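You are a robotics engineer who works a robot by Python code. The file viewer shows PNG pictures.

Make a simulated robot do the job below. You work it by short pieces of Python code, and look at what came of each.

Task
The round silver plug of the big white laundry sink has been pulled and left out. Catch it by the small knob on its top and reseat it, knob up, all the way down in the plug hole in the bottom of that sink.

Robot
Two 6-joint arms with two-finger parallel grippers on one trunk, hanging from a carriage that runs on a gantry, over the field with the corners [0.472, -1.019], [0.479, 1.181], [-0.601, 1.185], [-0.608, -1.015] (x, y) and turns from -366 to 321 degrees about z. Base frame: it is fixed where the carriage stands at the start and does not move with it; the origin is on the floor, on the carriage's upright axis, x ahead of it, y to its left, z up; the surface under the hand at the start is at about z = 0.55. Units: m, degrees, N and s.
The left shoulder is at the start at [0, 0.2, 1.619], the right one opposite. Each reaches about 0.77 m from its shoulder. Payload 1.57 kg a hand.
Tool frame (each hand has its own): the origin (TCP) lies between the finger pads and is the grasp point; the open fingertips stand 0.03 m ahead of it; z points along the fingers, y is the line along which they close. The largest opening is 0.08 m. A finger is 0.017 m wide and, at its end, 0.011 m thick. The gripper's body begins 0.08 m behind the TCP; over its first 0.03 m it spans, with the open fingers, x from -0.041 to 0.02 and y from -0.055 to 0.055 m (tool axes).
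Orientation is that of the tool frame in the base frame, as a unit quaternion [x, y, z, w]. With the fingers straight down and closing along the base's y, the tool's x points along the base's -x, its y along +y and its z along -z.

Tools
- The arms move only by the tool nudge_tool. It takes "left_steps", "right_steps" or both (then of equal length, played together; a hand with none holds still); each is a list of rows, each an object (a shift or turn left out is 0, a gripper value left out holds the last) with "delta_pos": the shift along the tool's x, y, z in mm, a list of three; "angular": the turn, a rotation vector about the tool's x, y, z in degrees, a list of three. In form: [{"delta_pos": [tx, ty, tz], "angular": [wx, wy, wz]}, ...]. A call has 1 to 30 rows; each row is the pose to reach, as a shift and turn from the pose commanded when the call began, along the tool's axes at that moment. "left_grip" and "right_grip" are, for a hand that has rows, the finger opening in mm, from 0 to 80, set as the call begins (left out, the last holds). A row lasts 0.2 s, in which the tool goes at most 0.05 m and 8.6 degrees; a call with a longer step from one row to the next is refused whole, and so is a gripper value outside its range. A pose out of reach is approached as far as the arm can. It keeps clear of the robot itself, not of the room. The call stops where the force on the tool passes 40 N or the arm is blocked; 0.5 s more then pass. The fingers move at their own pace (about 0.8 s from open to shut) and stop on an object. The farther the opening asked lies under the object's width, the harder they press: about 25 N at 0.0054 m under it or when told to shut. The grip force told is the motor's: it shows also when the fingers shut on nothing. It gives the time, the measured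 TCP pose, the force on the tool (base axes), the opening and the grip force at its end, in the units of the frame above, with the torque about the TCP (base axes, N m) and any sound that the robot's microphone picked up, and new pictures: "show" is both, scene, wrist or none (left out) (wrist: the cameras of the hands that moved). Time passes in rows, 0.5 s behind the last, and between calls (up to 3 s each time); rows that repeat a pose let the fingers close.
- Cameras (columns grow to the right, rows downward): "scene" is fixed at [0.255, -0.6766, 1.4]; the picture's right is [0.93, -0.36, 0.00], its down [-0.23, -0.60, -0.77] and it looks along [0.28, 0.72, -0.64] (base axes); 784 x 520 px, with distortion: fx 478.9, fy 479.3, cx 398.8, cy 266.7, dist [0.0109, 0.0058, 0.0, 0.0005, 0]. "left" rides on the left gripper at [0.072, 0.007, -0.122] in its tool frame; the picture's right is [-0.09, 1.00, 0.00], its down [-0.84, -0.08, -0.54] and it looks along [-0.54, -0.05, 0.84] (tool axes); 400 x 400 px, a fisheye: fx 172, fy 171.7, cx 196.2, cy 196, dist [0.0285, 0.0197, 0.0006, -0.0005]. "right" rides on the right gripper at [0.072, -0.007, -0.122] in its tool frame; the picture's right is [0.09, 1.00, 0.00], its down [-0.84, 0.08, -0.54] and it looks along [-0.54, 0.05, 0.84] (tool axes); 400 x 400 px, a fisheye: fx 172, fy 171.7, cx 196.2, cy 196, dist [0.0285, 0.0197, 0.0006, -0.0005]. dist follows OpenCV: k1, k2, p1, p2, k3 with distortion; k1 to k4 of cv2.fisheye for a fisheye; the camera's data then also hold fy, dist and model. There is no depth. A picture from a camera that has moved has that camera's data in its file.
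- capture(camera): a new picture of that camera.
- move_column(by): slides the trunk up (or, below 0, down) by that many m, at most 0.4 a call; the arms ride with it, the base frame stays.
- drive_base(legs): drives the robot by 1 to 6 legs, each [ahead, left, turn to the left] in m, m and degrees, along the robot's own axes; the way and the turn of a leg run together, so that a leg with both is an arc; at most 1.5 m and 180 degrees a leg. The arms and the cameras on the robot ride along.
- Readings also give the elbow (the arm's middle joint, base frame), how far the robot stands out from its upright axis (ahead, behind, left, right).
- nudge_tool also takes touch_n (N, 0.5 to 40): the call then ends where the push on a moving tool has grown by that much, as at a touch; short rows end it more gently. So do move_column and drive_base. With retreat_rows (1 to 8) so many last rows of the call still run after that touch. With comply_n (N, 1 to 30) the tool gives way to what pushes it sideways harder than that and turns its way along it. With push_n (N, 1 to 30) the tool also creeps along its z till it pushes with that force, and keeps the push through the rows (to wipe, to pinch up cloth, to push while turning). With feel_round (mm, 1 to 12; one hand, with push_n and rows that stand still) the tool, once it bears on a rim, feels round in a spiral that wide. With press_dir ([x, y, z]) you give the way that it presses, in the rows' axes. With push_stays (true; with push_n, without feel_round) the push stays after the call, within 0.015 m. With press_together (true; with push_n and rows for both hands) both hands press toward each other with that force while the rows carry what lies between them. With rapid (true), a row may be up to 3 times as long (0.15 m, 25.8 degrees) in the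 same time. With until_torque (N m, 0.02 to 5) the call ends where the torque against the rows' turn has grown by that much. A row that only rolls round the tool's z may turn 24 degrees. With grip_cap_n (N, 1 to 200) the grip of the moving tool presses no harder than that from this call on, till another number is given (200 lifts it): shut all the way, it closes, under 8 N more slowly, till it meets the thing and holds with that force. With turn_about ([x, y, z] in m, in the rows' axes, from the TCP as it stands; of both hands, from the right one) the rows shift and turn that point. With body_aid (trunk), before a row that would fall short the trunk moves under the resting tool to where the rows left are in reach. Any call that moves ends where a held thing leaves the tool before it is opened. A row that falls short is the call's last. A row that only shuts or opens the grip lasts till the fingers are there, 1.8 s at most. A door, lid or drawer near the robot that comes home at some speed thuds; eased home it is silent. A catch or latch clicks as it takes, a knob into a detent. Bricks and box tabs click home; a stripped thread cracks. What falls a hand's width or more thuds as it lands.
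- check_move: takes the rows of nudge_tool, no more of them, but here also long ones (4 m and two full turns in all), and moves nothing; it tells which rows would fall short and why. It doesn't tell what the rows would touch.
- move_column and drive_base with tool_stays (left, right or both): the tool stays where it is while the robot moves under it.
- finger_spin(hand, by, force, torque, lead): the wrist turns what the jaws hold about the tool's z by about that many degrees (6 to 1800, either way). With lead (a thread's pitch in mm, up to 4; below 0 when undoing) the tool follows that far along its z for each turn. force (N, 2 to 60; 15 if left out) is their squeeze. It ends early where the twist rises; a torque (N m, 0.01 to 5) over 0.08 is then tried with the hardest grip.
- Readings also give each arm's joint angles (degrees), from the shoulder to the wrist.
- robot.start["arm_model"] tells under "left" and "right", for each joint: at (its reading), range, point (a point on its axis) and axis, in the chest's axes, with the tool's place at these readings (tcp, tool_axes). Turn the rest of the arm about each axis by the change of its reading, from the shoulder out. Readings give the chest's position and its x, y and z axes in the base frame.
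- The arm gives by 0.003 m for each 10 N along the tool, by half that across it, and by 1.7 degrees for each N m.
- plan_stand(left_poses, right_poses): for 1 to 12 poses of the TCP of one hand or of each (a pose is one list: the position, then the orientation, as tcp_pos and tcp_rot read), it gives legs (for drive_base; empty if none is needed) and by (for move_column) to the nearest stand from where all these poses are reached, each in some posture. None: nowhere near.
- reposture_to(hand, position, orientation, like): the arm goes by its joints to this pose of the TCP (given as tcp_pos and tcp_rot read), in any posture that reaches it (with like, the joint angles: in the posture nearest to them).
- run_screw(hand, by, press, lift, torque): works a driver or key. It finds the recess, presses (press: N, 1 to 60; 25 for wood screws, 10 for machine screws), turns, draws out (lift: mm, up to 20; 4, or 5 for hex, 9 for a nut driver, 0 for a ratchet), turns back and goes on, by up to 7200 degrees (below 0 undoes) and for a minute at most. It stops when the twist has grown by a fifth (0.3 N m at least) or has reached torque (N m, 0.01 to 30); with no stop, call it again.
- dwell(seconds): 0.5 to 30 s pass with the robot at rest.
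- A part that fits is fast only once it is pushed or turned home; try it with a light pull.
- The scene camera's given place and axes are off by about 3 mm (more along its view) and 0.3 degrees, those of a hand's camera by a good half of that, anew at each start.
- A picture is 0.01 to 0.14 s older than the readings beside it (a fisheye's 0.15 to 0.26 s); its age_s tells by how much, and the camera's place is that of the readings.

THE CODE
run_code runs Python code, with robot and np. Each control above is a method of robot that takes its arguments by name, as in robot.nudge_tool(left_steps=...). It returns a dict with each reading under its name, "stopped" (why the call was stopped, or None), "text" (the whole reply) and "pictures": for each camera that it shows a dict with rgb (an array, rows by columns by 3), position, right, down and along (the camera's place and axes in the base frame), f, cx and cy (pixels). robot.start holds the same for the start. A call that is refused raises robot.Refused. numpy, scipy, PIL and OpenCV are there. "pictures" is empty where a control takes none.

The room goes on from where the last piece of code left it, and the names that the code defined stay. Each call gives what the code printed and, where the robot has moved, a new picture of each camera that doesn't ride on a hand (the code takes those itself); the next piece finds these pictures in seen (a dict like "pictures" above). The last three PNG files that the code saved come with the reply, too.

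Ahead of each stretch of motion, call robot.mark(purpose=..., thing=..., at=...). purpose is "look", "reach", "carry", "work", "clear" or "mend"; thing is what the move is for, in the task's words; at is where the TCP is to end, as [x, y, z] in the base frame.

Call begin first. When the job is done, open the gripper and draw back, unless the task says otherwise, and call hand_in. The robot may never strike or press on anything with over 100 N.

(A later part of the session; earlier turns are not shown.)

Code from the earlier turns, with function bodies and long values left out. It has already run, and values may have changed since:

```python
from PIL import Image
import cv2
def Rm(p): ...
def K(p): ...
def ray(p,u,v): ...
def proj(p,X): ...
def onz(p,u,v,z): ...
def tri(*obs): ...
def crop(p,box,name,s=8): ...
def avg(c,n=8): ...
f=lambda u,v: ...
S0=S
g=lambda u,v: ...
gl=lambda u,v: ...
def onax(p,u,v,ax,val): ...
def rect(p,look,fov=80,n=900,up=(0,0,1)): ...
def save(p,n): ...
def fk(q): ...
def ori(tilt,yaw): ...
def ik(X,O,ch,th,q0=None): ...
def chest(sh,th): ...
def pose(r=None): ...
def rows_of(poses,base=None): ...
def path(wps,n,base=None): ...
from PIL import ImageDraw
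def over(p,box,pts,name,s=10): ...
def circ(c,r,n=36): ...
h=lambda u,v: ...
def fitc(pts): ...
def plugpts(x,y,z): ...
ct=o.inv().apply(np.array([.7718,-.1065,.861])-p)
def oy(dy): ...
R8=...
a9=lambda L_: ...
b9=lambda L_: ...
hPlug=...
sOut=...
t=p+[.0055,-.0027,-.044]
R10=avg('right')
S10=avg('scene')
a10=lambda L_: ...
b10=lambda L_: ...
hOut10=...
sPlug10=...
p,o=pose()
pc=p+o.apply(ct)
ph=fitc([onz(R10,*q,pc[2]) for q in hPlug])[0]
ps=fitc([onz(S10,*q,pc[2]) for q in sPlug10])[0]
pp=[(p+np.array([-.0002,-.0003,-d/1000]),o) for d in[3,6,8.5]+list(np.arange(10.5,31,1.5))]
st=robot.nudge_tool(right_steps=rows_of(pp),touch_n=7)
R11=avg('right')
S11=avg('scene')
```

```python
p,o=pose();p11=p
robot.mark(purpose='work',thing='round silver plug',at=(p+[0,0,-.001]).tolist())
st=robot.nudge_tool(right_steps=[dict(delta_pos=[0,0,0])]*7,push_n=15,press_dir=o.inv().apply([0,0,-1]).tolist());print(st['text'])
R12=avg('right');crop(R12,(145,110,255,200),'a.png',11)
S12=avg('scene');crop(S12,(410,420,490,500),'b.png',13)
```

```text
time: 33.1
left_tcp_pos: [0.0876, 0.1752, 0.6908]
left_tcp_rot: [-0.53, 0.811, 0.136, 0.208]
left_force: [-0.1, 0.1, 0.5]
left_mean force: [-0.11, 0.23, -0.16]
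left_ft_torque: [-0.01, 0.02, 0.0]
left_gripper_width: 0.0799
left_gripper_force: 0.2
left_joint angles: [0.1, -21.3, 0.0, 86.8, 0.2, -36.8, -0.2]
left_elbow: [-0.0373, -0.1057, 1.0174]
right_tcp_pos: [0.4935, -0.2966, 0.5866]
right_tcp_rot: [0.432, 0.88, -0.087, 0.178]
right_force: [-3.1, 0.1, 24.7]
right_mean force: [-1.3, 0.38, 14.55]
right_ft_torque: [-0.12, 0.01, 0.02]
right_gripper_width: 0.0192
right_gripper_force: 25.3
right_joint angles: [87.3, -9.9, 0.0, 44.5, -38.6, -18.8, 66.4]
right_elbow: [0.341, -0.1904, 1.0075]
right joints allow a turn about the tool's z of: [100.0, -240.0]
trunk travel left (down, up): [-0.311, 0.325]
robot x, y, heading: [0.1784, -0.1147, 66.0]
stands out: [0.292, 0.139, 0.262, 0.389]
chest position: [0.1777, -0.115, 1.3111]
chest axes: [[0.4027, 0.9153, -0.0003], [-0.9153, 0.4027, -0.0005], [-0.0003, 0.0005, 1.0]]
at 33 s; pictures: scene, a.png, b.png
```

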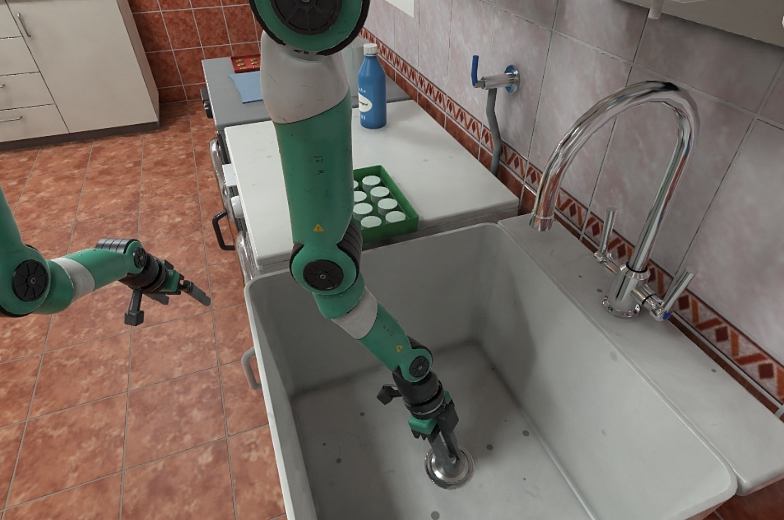

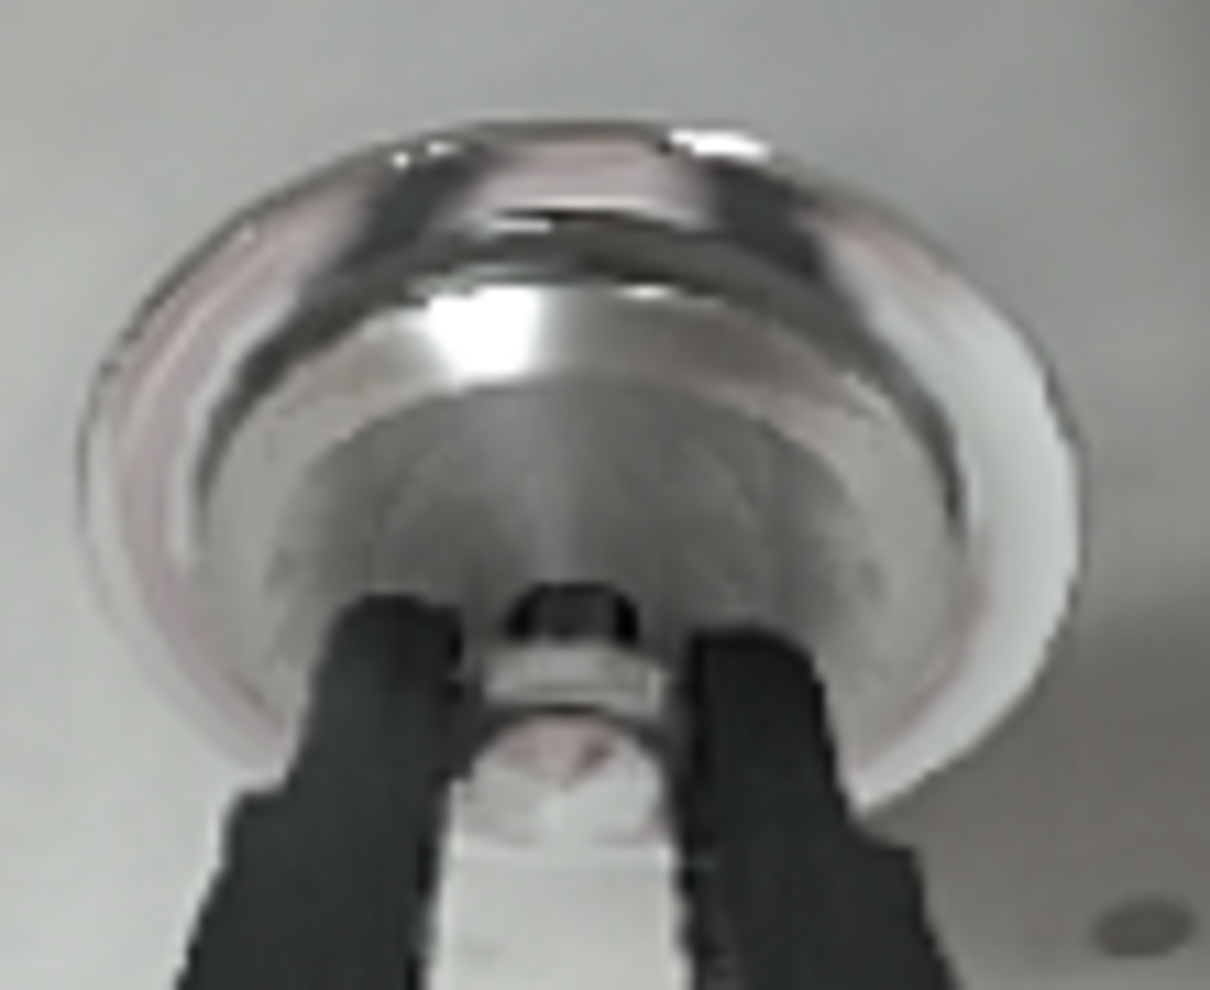

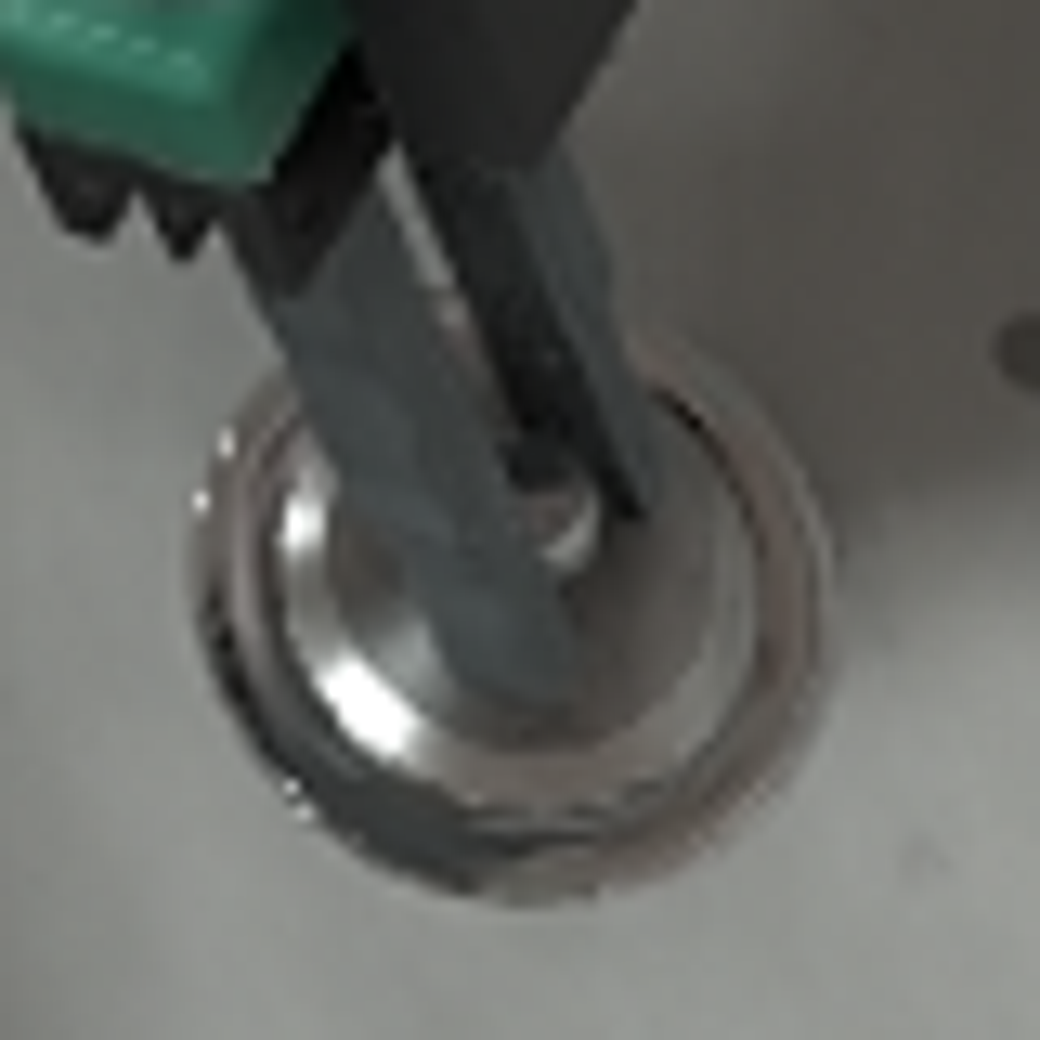

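```python
p,o=pose()
robot.mark(purpose='clear',thing='round silver plug',at=(p+[0,0,.08]).tolist())
pp=[(p+[0,0,d/1000],o) for d in(1,1.5,2,2.5,8,20,38,57,72,80)]
st=robot.nudge_tool(right_steps=rows_of(pp),right_grip=50);print(st['text'])
R13=avg('right');V13=rect(R13,(.495,-.298,.55),32);save(V13,'a.png')
S13=avg('scene');crop(S13,(410,420,490,500),'b.png',13)
```

```text
time: 37.0
left_tcp_pos: [0.0873, 0.1748, 0.6921]
left_tcp_rot: [-0.53, 0.811, 0.136, 0.207]
left_force: [0.8, 0.9, 0.1]
left_ft_torque: [-0.04, -0.01, 0.01]
left_gripper_width: 0.0799
left_gripper_force: 0.1
left_joint angles: [0.1, -21.4, 0.0, 87.0, 0.2, -36.9, -0.2]
left_elbow: [-0.0373, -0.1057, 1.0174]
right_tcp_pos: [0.4934, -0.2952, 0.6626]
right_tcp_rot: [0.432, 0.881, -0.088, 0.175]
right_force: [-0.8, 0.8, -0.3]
right_ft_torque: [0.01, 0.01, 0.0]
right_gripper_width: 0.05
right_gripper_force: 0.2
right_joint angles: [87.6, -24.5, 0.0, 83.2, -17.8, -40.5, 42.6]
right_elbow: [0.2699, -0.1588, 1.0215]
right joints allow a turn about the tool's z of: [130.0, -210.0]
trunk travel left (down, up): [-0.31, 0.326]
robot x, y, heading: [0.1785, -0.1147, 66.0]
stands out: [0.292, 0.138, 0.263, 0.396]
chest position: [0.1775, -0.1145, 1.3108]
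chest axes: [[0.4026, 0.9154, 0.0], [-0.9154, 0.4026, 0.0], [0.0, 0.0, 1.0]]
at 37 s; pictures: scene, a.png, b.png
```

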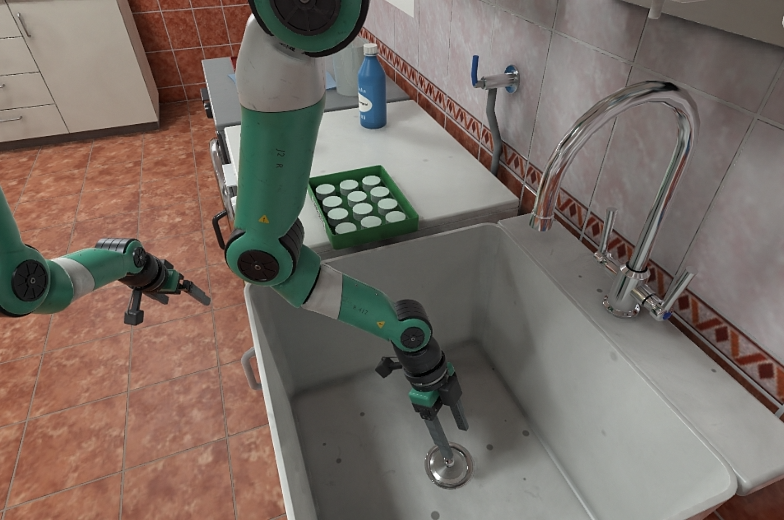

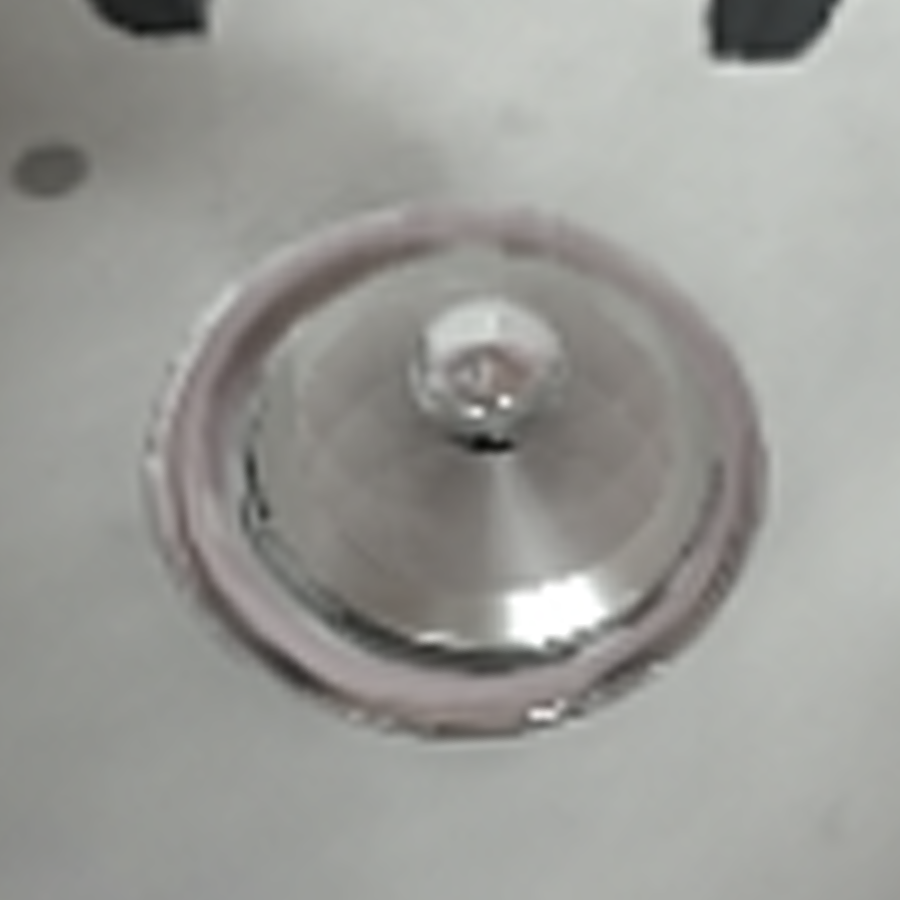

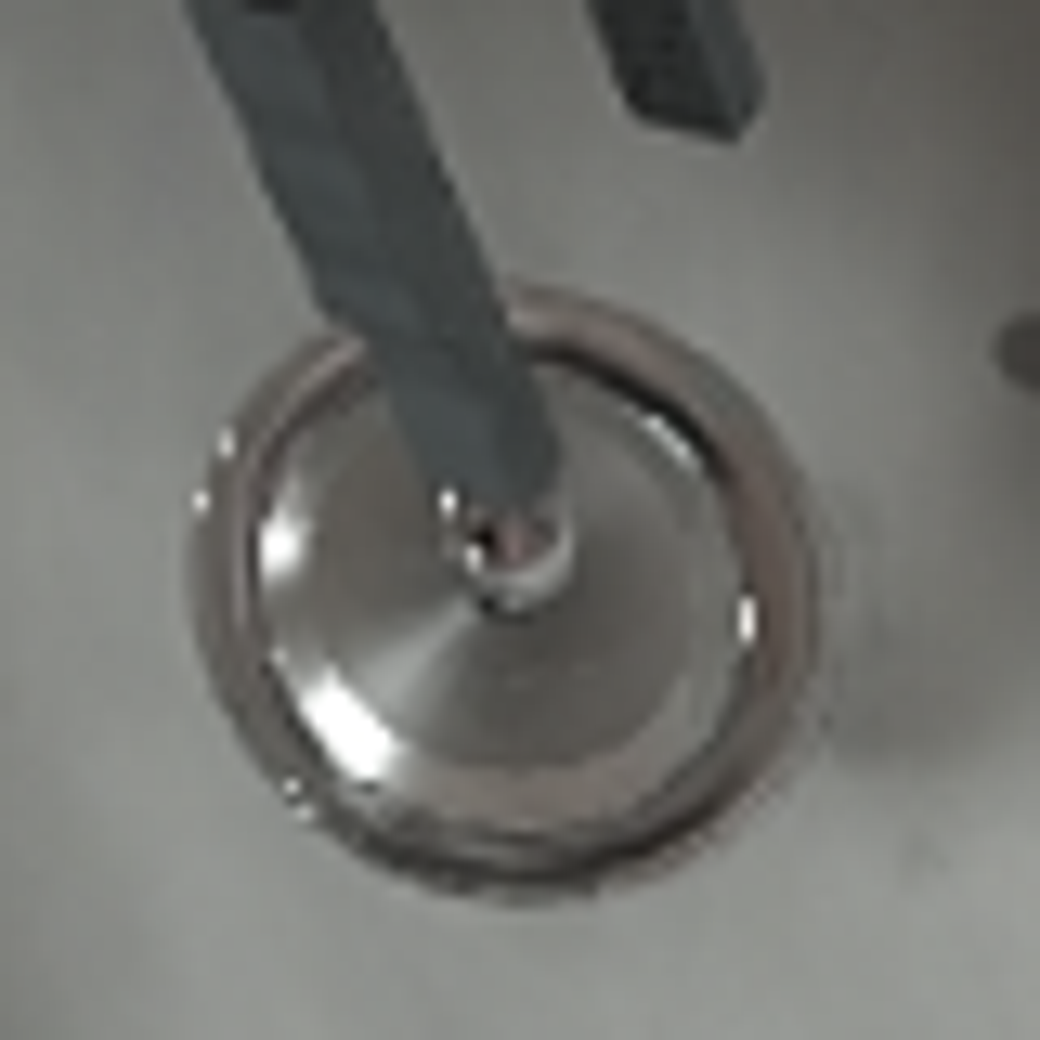

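```python
R13=avg('right',20);S13=avg('scene',20)
def top(p,c,z,n=900,w=.12):
    uu,vv=np.meshgrid(np.arange(n),np.arange(n))
    X=np.c_[c[0]+(uu.ravel()-n/2)*w/n,c[1]-(vv.ravel()-n/2)*w/n,np.full(n*n,z)]
    if p['model']=='fisheye': m=proj(p,X)
    else:
        cc=(X-p['position'])@Rm(p);x=cc[:,0]/cc[:,2];y=cc[:,1]/cc[:,2];r2=x*x+y*y;k=p['dist'];s=1+k[0]*r2+k[1]*r2**2
        m=np.c_[p['cx']+p['f']*(x*s+2*k[2]*x*y+k[3]*(r2+2*x*x)),p['cy']+p['fy']*(y*s+k[2]*(r2+2*y*y)+2*k[3]*x*y)]
    m=m.reshape(n,n,2).astype(np.float32)
    im=Image.fromarray(cv2.remap(p['rgb'],m[...,0],m[...,1],cv2.INTER_CUBIC));d=ImageDraw.Draw(im)
    for r in(0,.0347,.046):
        for a in np.linspace(0,2*np.pi,48):
            x=n/2+r*n/w*np.cos(a);y=n/2+r*n/w*np.sin(a);d.ellipse((x-1,y-1,x+1,y+1),fill=(255,255,0))
    return np.array(im)
cs=fitc([onz(S13,*q,.548) for q in sOut])[0]
vOut=[(143,470),(165,370),(230,283),(330,222),(450,200),(570,218),(680,280),(750,375),(770,470),(745,580),(670,672),(570,725),(455,742),(340,722),(240,665),(170,575)]
chh=fitc([onz(V13,*q,.548) for q in vOut]);print(cs,chh)
Image.fromarray(np.hstack([top(S12,cs,.548),top(S13,cs,.548)])).save('a.png')
a12=lambda L_:[(145+(u+.5)/11-.5,110+(v+.5)/11-.5) for u,v in L_]
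c12=fitc([onz(R12,*q,.548) for q in a12([(78,480),(110,360),(240,218),(400,140),(580,118),(780,155),(950,265),(1060,410),(1085,520),(1050,660),(970,752),(880,810),(130,660)])]);print(c12)
Image.fromarray(np.hstack([top(R12,c12[0],.548),top(R13,chh[0],.548)])).save('b.png')
Image.fromarray(np.hstack([top(S0,cs,.548),top(R8,onz(R8,*h(602,239),.548),.548)])).save('c.png')
```

```text
[ 0.5045 -0.2917  0.0466] (array([ 0.4957, -0.3005,  0.0465]), np.float64(0.00027808125540253886))
(array([ 0.496 , -0.2993,  0.0461]), np.float64(0.0008137814405206958))
at 37 s; pictures: a.png, b.png, c.png
```

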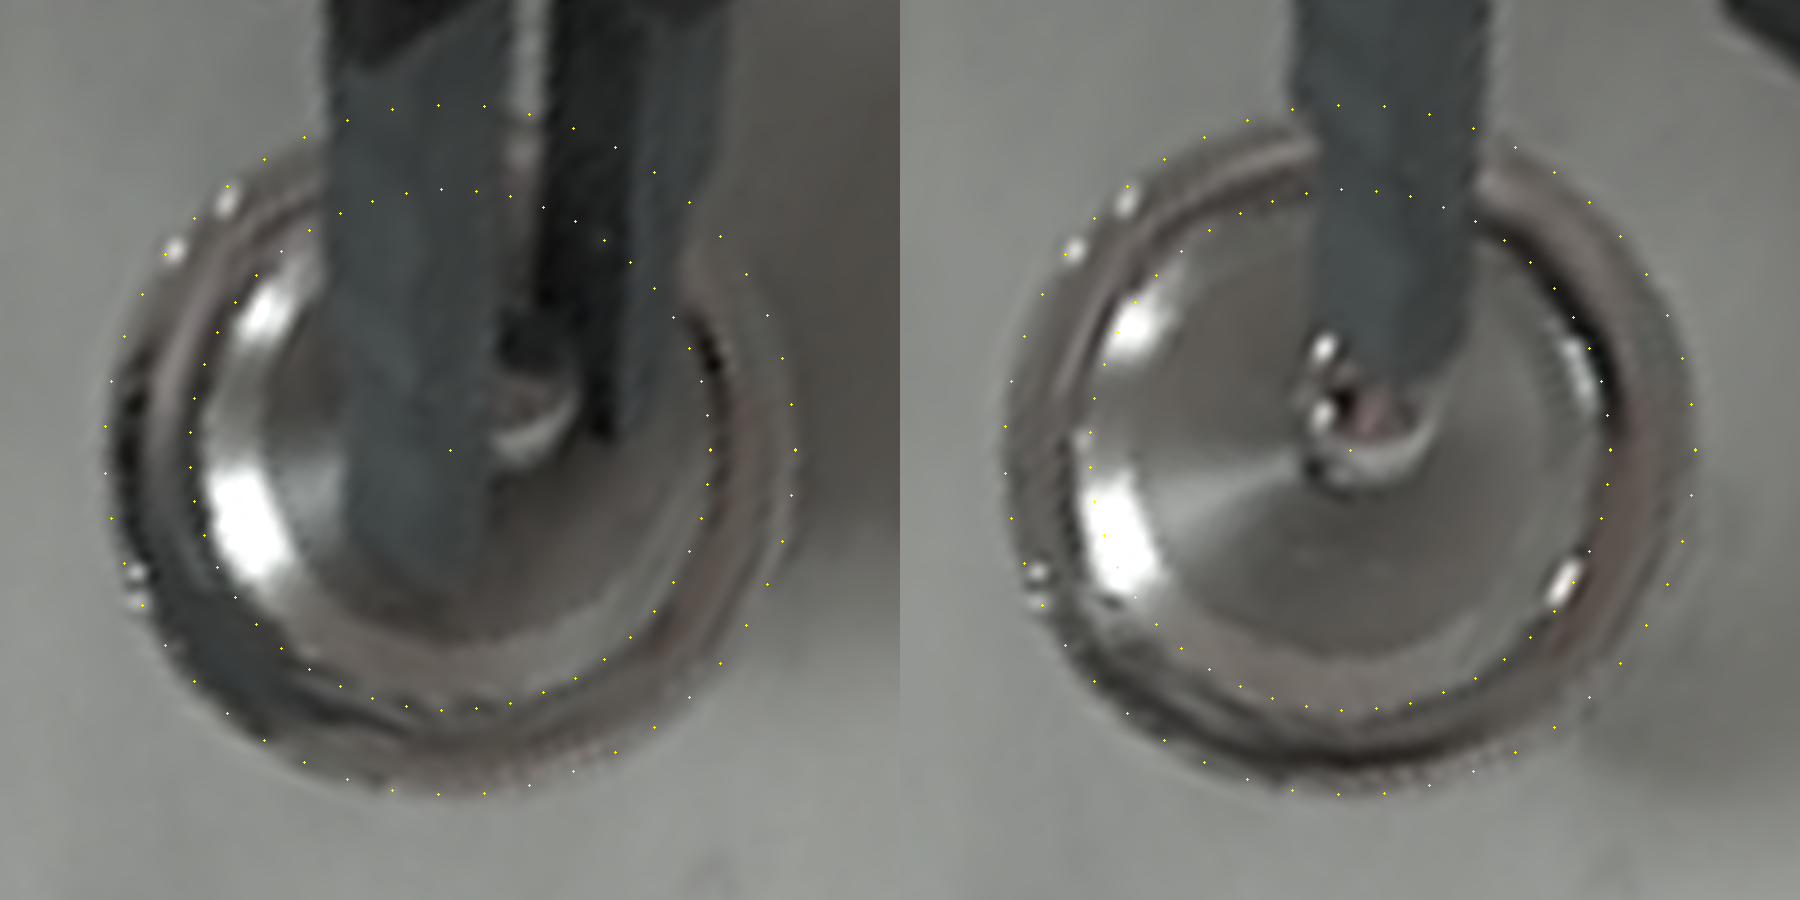

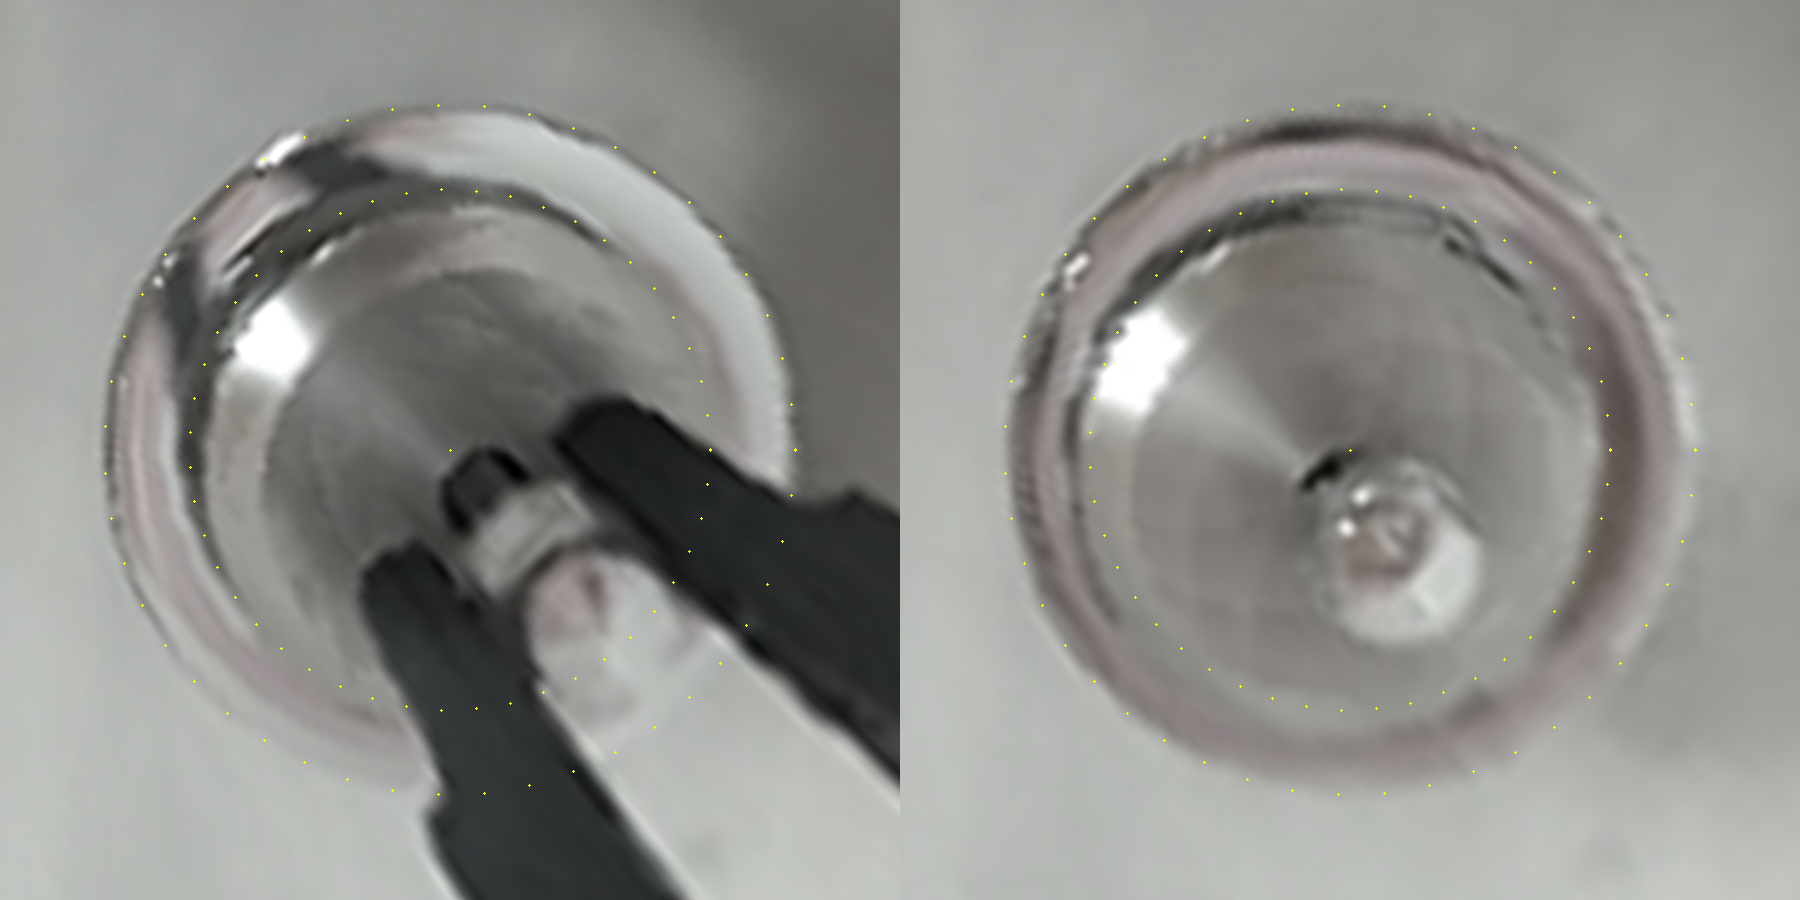

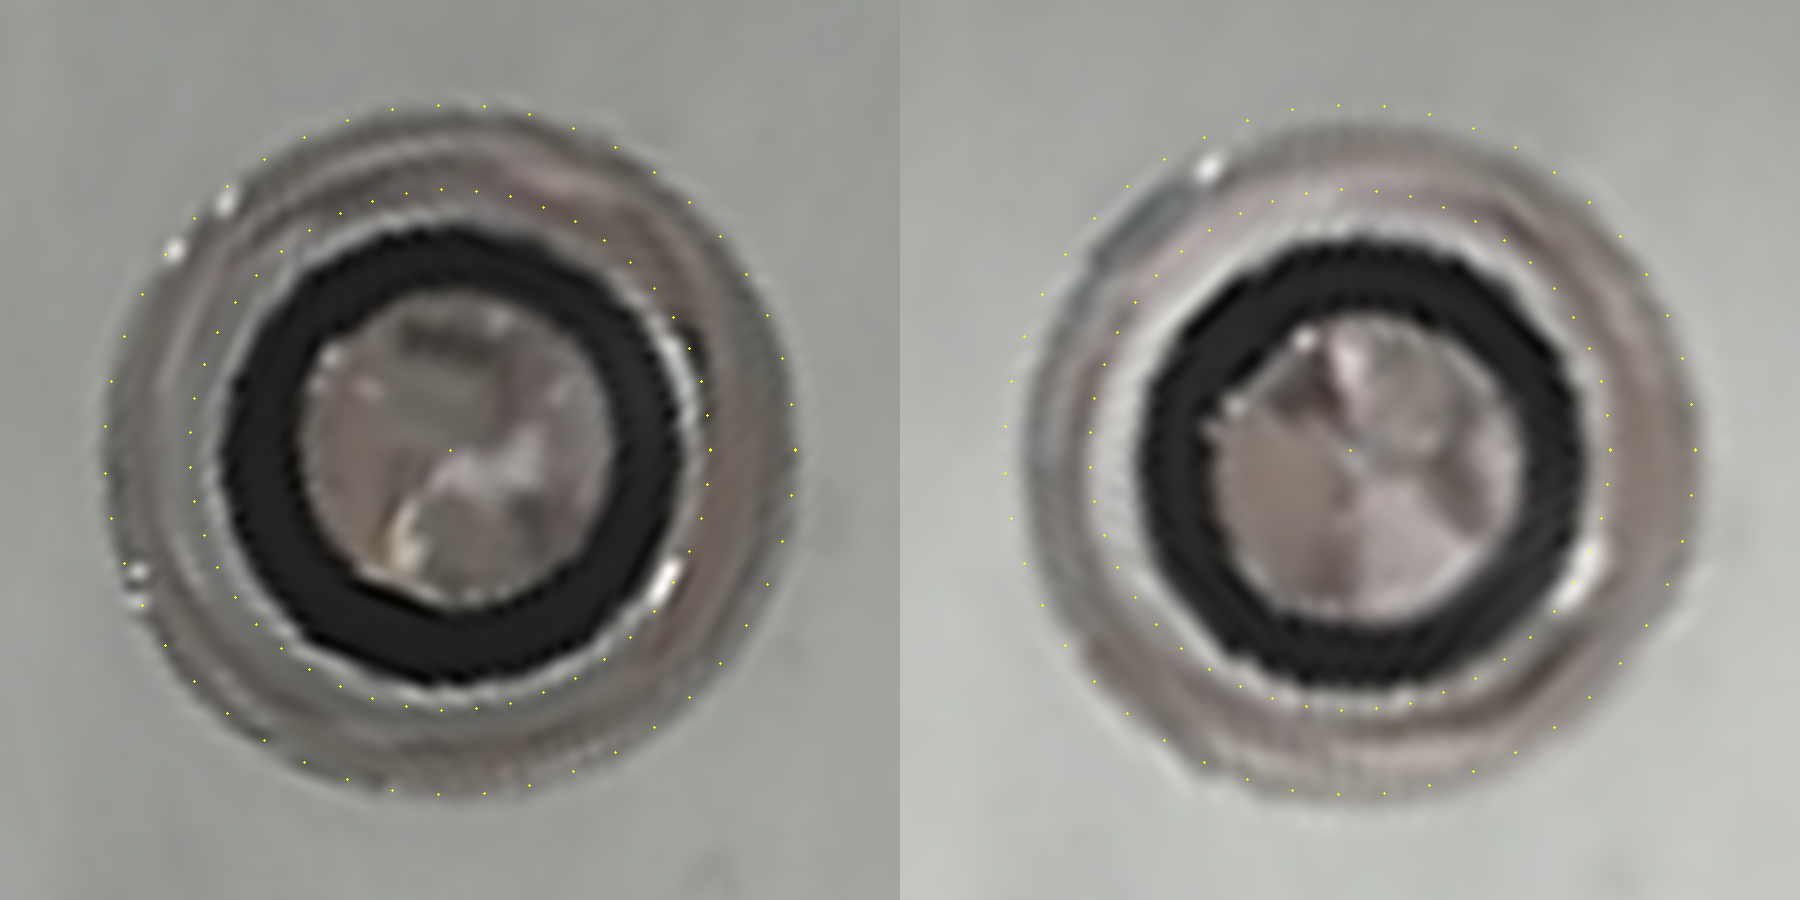

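```python
p,o=pose()
t=np.array([.491,-.2972,.5895])
robot.mark(purpose='mend',thing='knob of the round silver plug',at=t.tolist())
st=robot.nudge_tool(right_steps=rows_of(path([(t,o)],8)),right_grip=32);print(st['text'])
R14=avg('right');crop(R14,(145,110,255,200),'a.png',11)
S14=avg('scene');crop(S14,(410,420,490,500),'b.png',13)
```

```text
time: 39.1
left_tcp_pos: [0.0873, 0.1748, 0.692]
left_tcp_rot: [-0.53, 0.811, 0.135, 0.208]
left_force: [0.2, 0.1, 0.4]
left_ft_torque: [-0.02, -0.01, 0.01]
left_gripper_width: 0.0799
left_gripper_force: 0.0
left_joint angles: [0.1, -21.4, 0.0, 87.0, 0.2, -36.9, -0.3]
left_elbow: [-0.0373, -0.1057, 1.0174]
right_tcp_pos: [0.4915, -0.2961, 0.5908]
right_tcp_rot: [0.432, 0.881, -0.088, 0.175]
right_force: [1.2, 0.0, 0.8]
right_ft_torque: [-0.02, -0.01, -0.01]
right_gripper_width: 0.032
right_gripper_force: 0.0
right_joint angles: [89.4, -11.5, 0.0, 48.0, -33.7, -19.8, 59.3]
right_elbow: [0.3343, -0.1861, 1.0066]
right joints allow a turn about the tool's z of: [110.0, -230.0]
trunk travel left (down, up): [-0.31, 0.326]
robot x, y, heading: [0.1785, -0.1147, 66.0]
stands out: [0.292, 0.138, 0.263, 0.39]
chest position: [0.1775, -0.1145, 1.3108]
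chest axes: [[0.4026, 0.9154, 0.0], [-0.9154, 0.4026, 0.0], [0.0, 0.0, 1.0]]
at 39 s; pictures: scene, a.png, b.png
```

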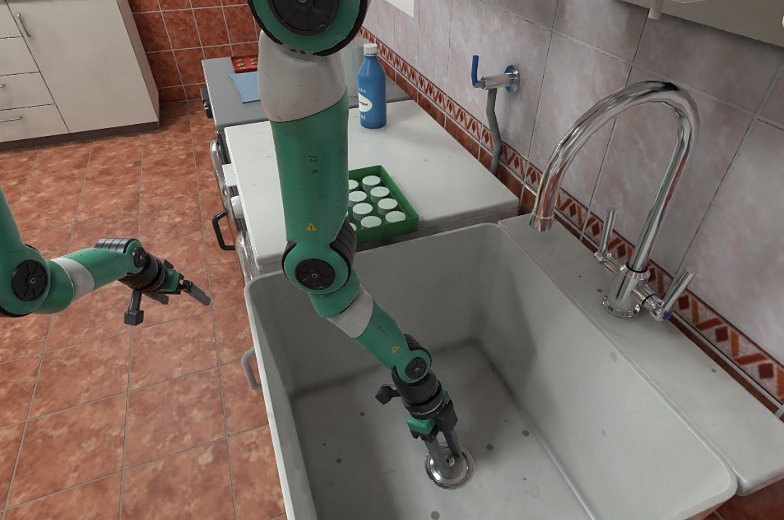

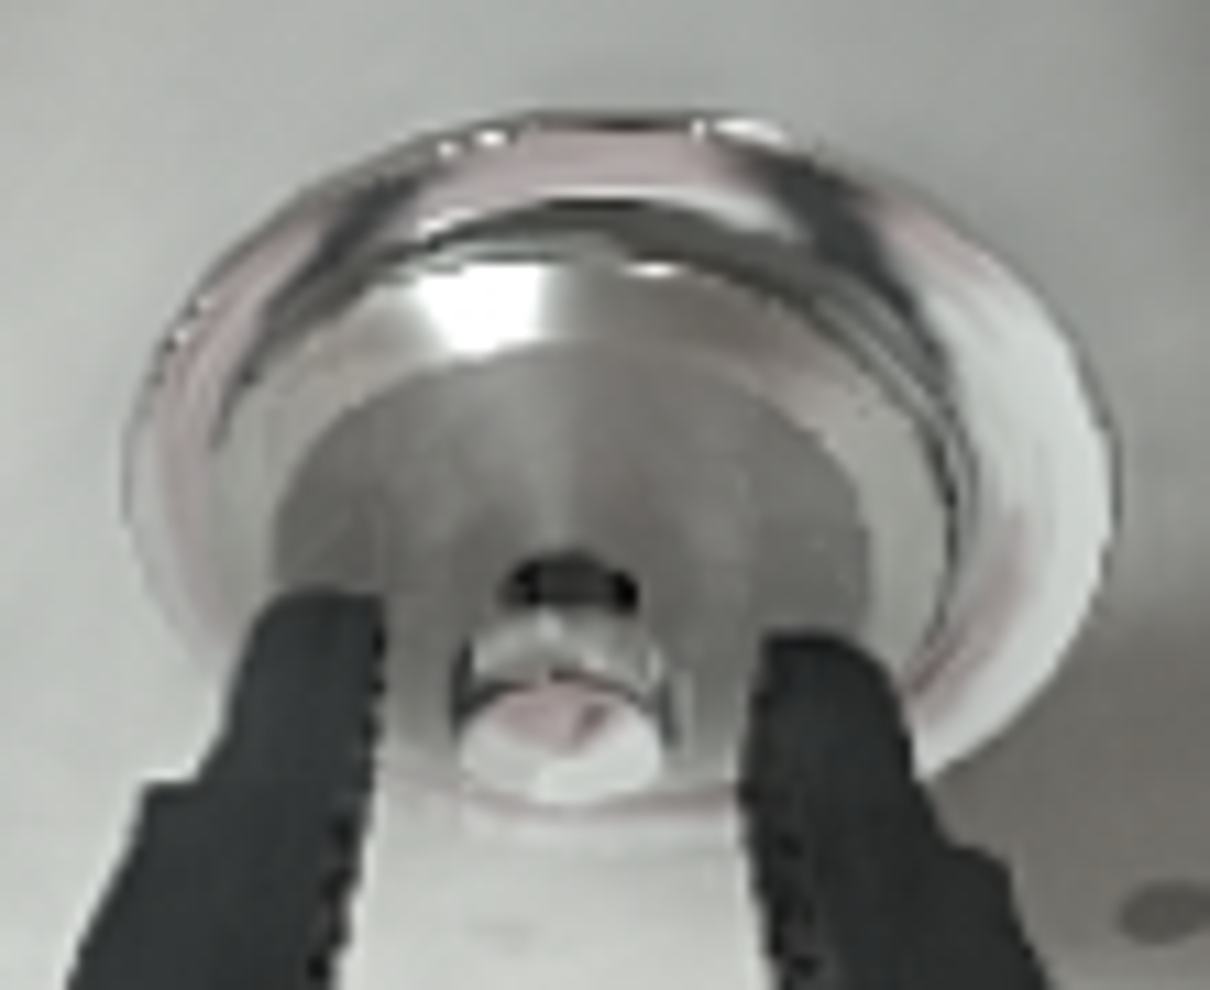

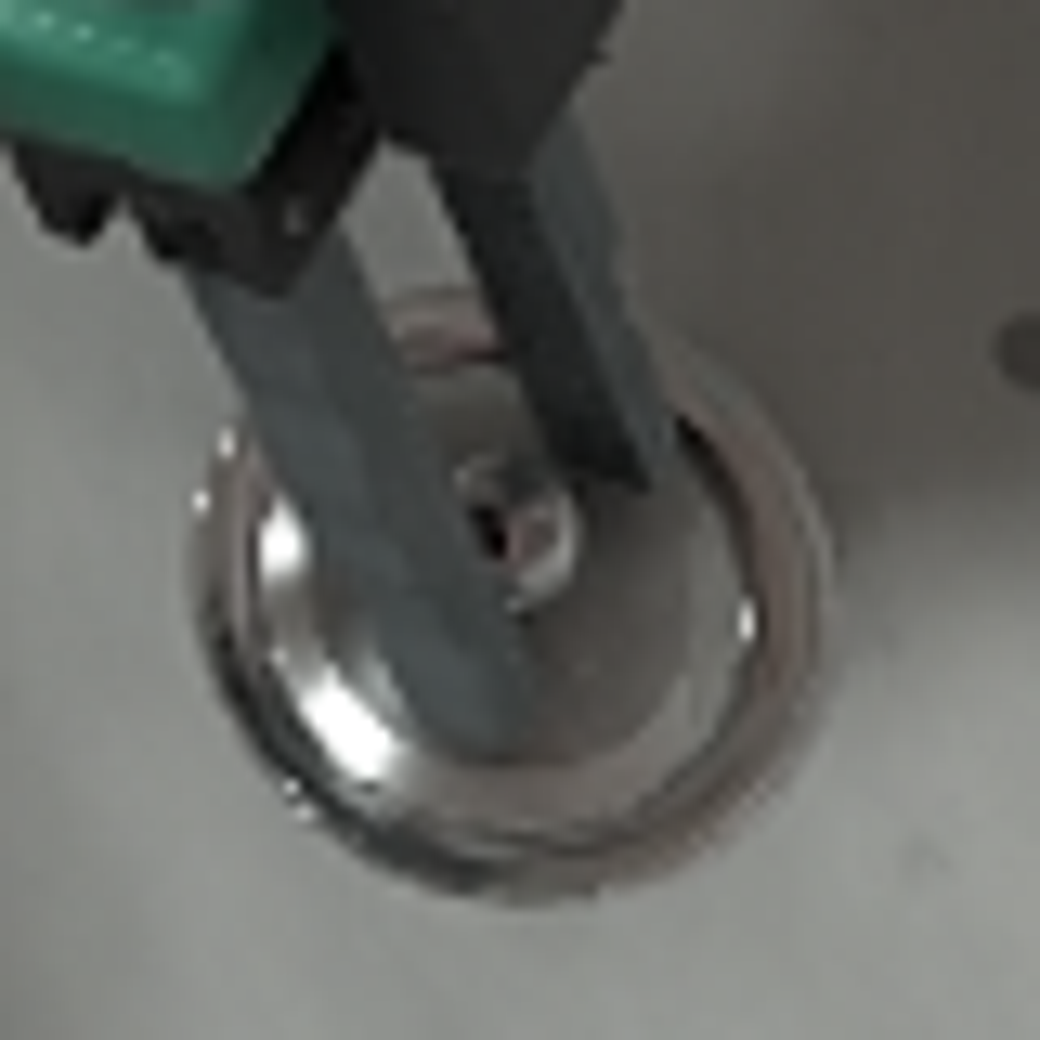

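```python
p,o=pose();dy=o.apply([0,.0038,0]);dy[2]=0
robot.mark(purpose='mend',thing='round silver plug',at=(p+dy).tolist())
st=robot.nudge_tool(right_steps=[dict(delta_pos=[0,0,0])],right_grip=0);print(st['right_gripper_width'],st['right_gripper_force'],st['right_force'])
pp=[(p+dy*a+[0,0,b/1000],o) for a,b in[(.2,2),(.7,2.5),(1,2),(1,1),(1,0),(1,-1),(1,-2),(1,-3),(1,-4),(1,-5),(1,-6),(1,-7),(1,-8),(1,-9)]]
st=robot.nudge_tool(right_steps=rows_of(pp),touch_n=8);print(st['text'])
R15=avg('right');crop(R15,(145,110,255,200),'a.png',11)
S15=avg('scene');Image.fromarray(np.hstack([top(S12,cs,.548),top(S15,cs,.548)])).save('b.png')
```

```text
0.0191 24.9 [-0.3, -0.4, -0.7]
time: 41.6
left_tcp_pos: [0.0873, 0.1749, 0.692]
left_tcp_rot: [-0.53, 0.811, 0.136, 0.207]
left_force: [-0.2, -0.6, -0.3]
left_ft_torque: [0.03, -0.01, 0.0]
left_gripper_width: 0.0799
left_gripper_force: 0.2
left_joint angles: [0.1, -21.4, 0.0, 87.0, 0.2, -36.9, -0.2]
left_elbow: [-0.0373, -0.1057, 1.0174]
right_tcp_pos: [0.4943, -0.2957, 0.5902]
right_tcp_rot: [0.432, 0.881, -0.087, 0.175]
right_force: [0.0, 0.4, 0.2]
right_ft_torque: [0.02, -0.02, 0.0]
right_gripper_width: 0.0192
right_gripper_force: 25.3
right_joint angles: [87.5, -11.0, 0.0, 47.7, -34.6, -20.5, 61.9]
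right_elbow: [0.3387, -0.1853, 1.009]
right joints allow a turn about the tool's z of: [110.0, -230.0]
trunk travel left (down, up): [-0.311, 0.325]
robot x, y, heading: [0.1785, -0.1147, 66.0]
stands out: [0.292, 0.138, 0.263, 0.389]
chest position: [0.1775, -0.1145, 1.3107]
chest axes: [[0.4026, 0.9154, 0.0], [-0.9154, 0.4026, 0.0], [0.0, 0.0, 1.0]]
stopped in row 8 (right hand): the force on the tool changed by as much as was asked; the commanded pose now lies on the row's line, as far along as the tool got
at 42 s; pictures: scene, a.png, b.png
```

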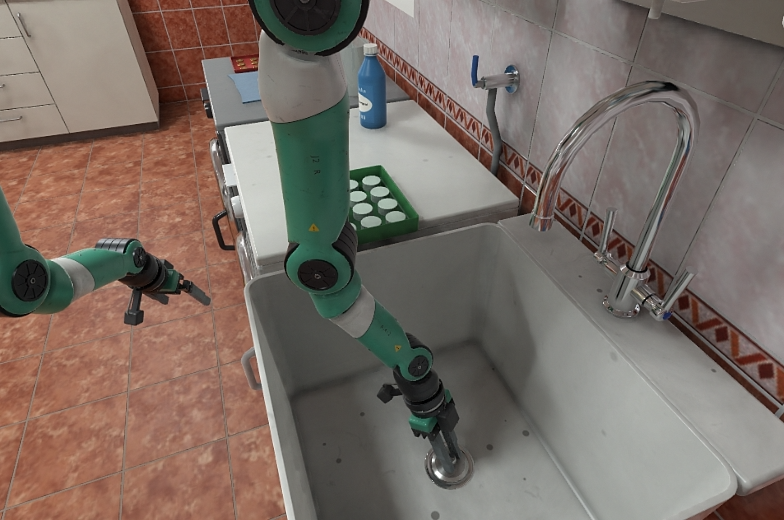

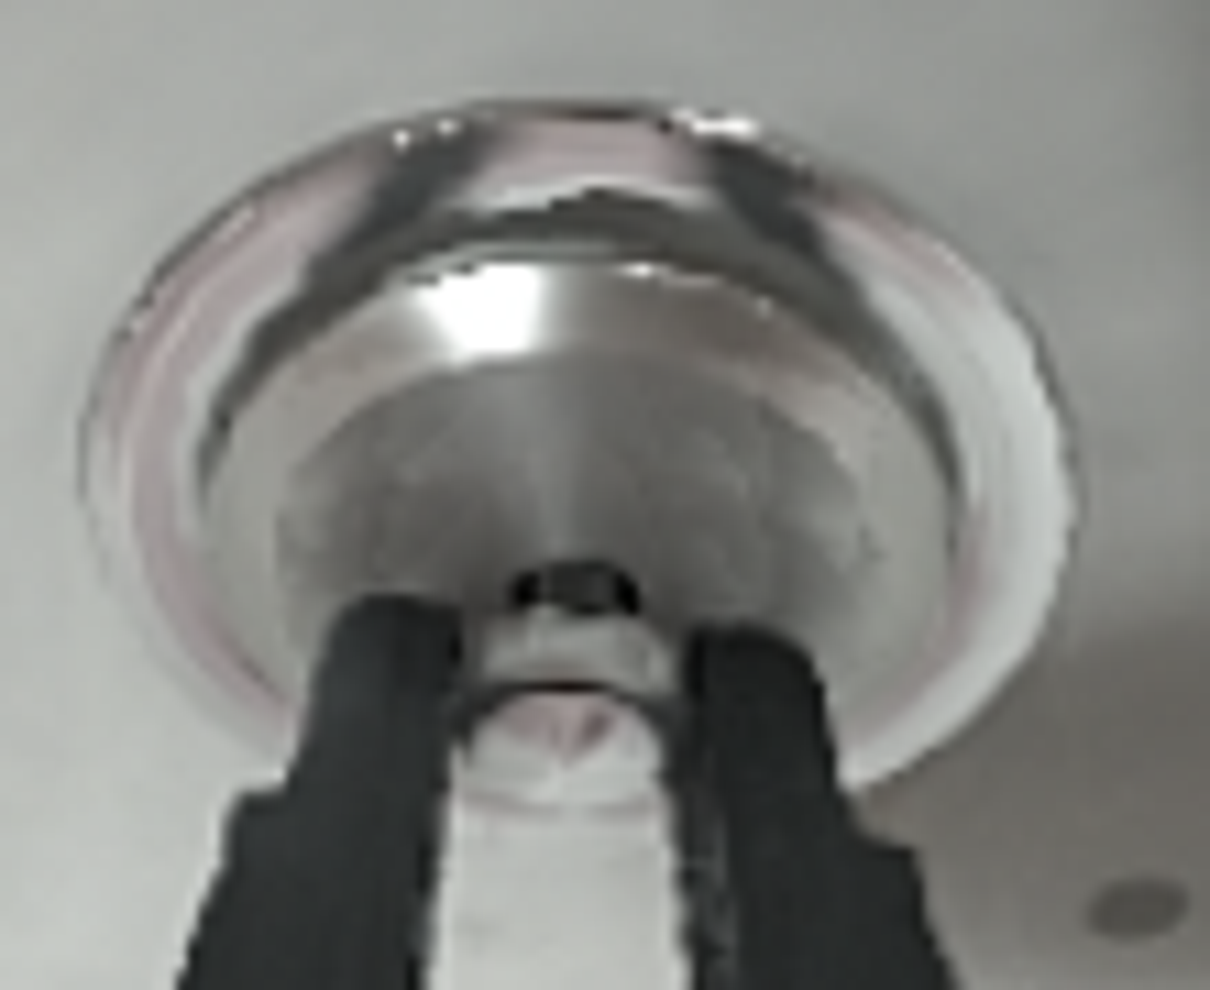

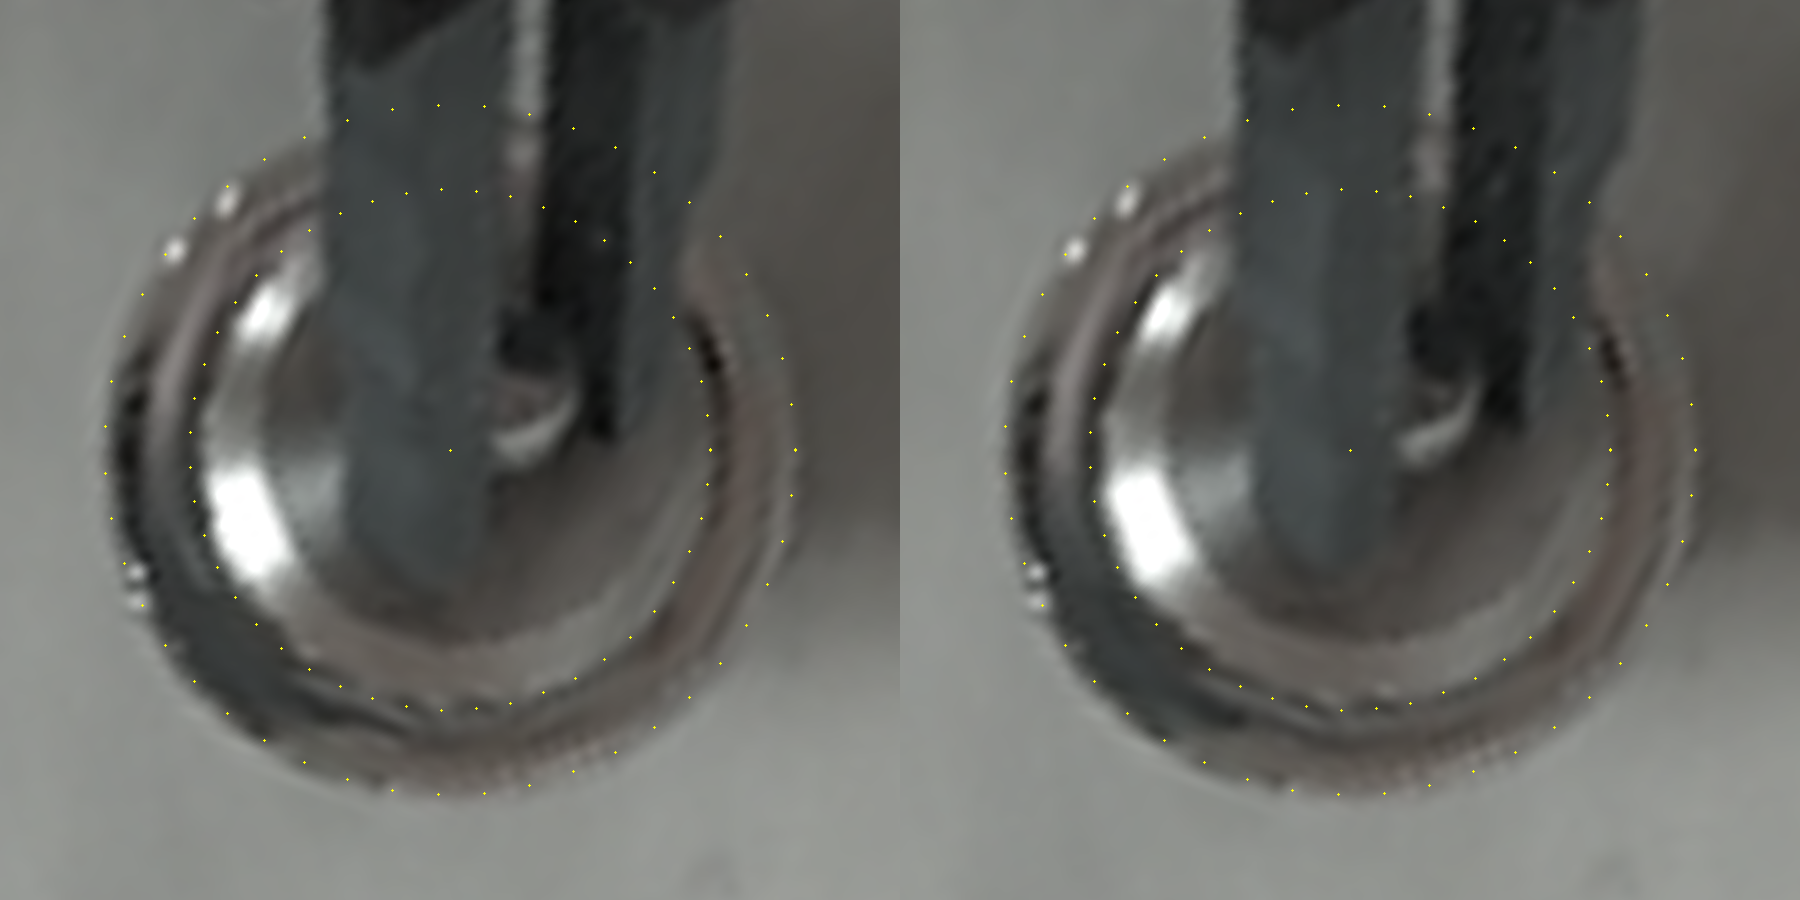

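```python
p,o=pose()
robot.mark(purpose='clear',thing='round silver plug',at=(p+[0,0,.08]).tolist())
pp=[(p+[0,0,d/1000],o) for d in(0,0,0,5,18,37,57,72,80)]
st=robot.nudge_tool(right_steps=rows_of(pp),right_grip=80);print(st['stopped'],st['right_tcp_pos'],st['right_gripper_width'])
R16=avg('right');V16=rect(R16,(.495,-.298,.55),32);save(V16,'a.png')
S16=avg('scene');Image.fromarray(np.hstack([top(S15,cs,.548),top(S16,cs,.548)])).save('b.png')
```

```text
None [0.4956, -0.2942, 0.6695] 0.0799
at 45 s; pictures: scene, a.png, b.png
```

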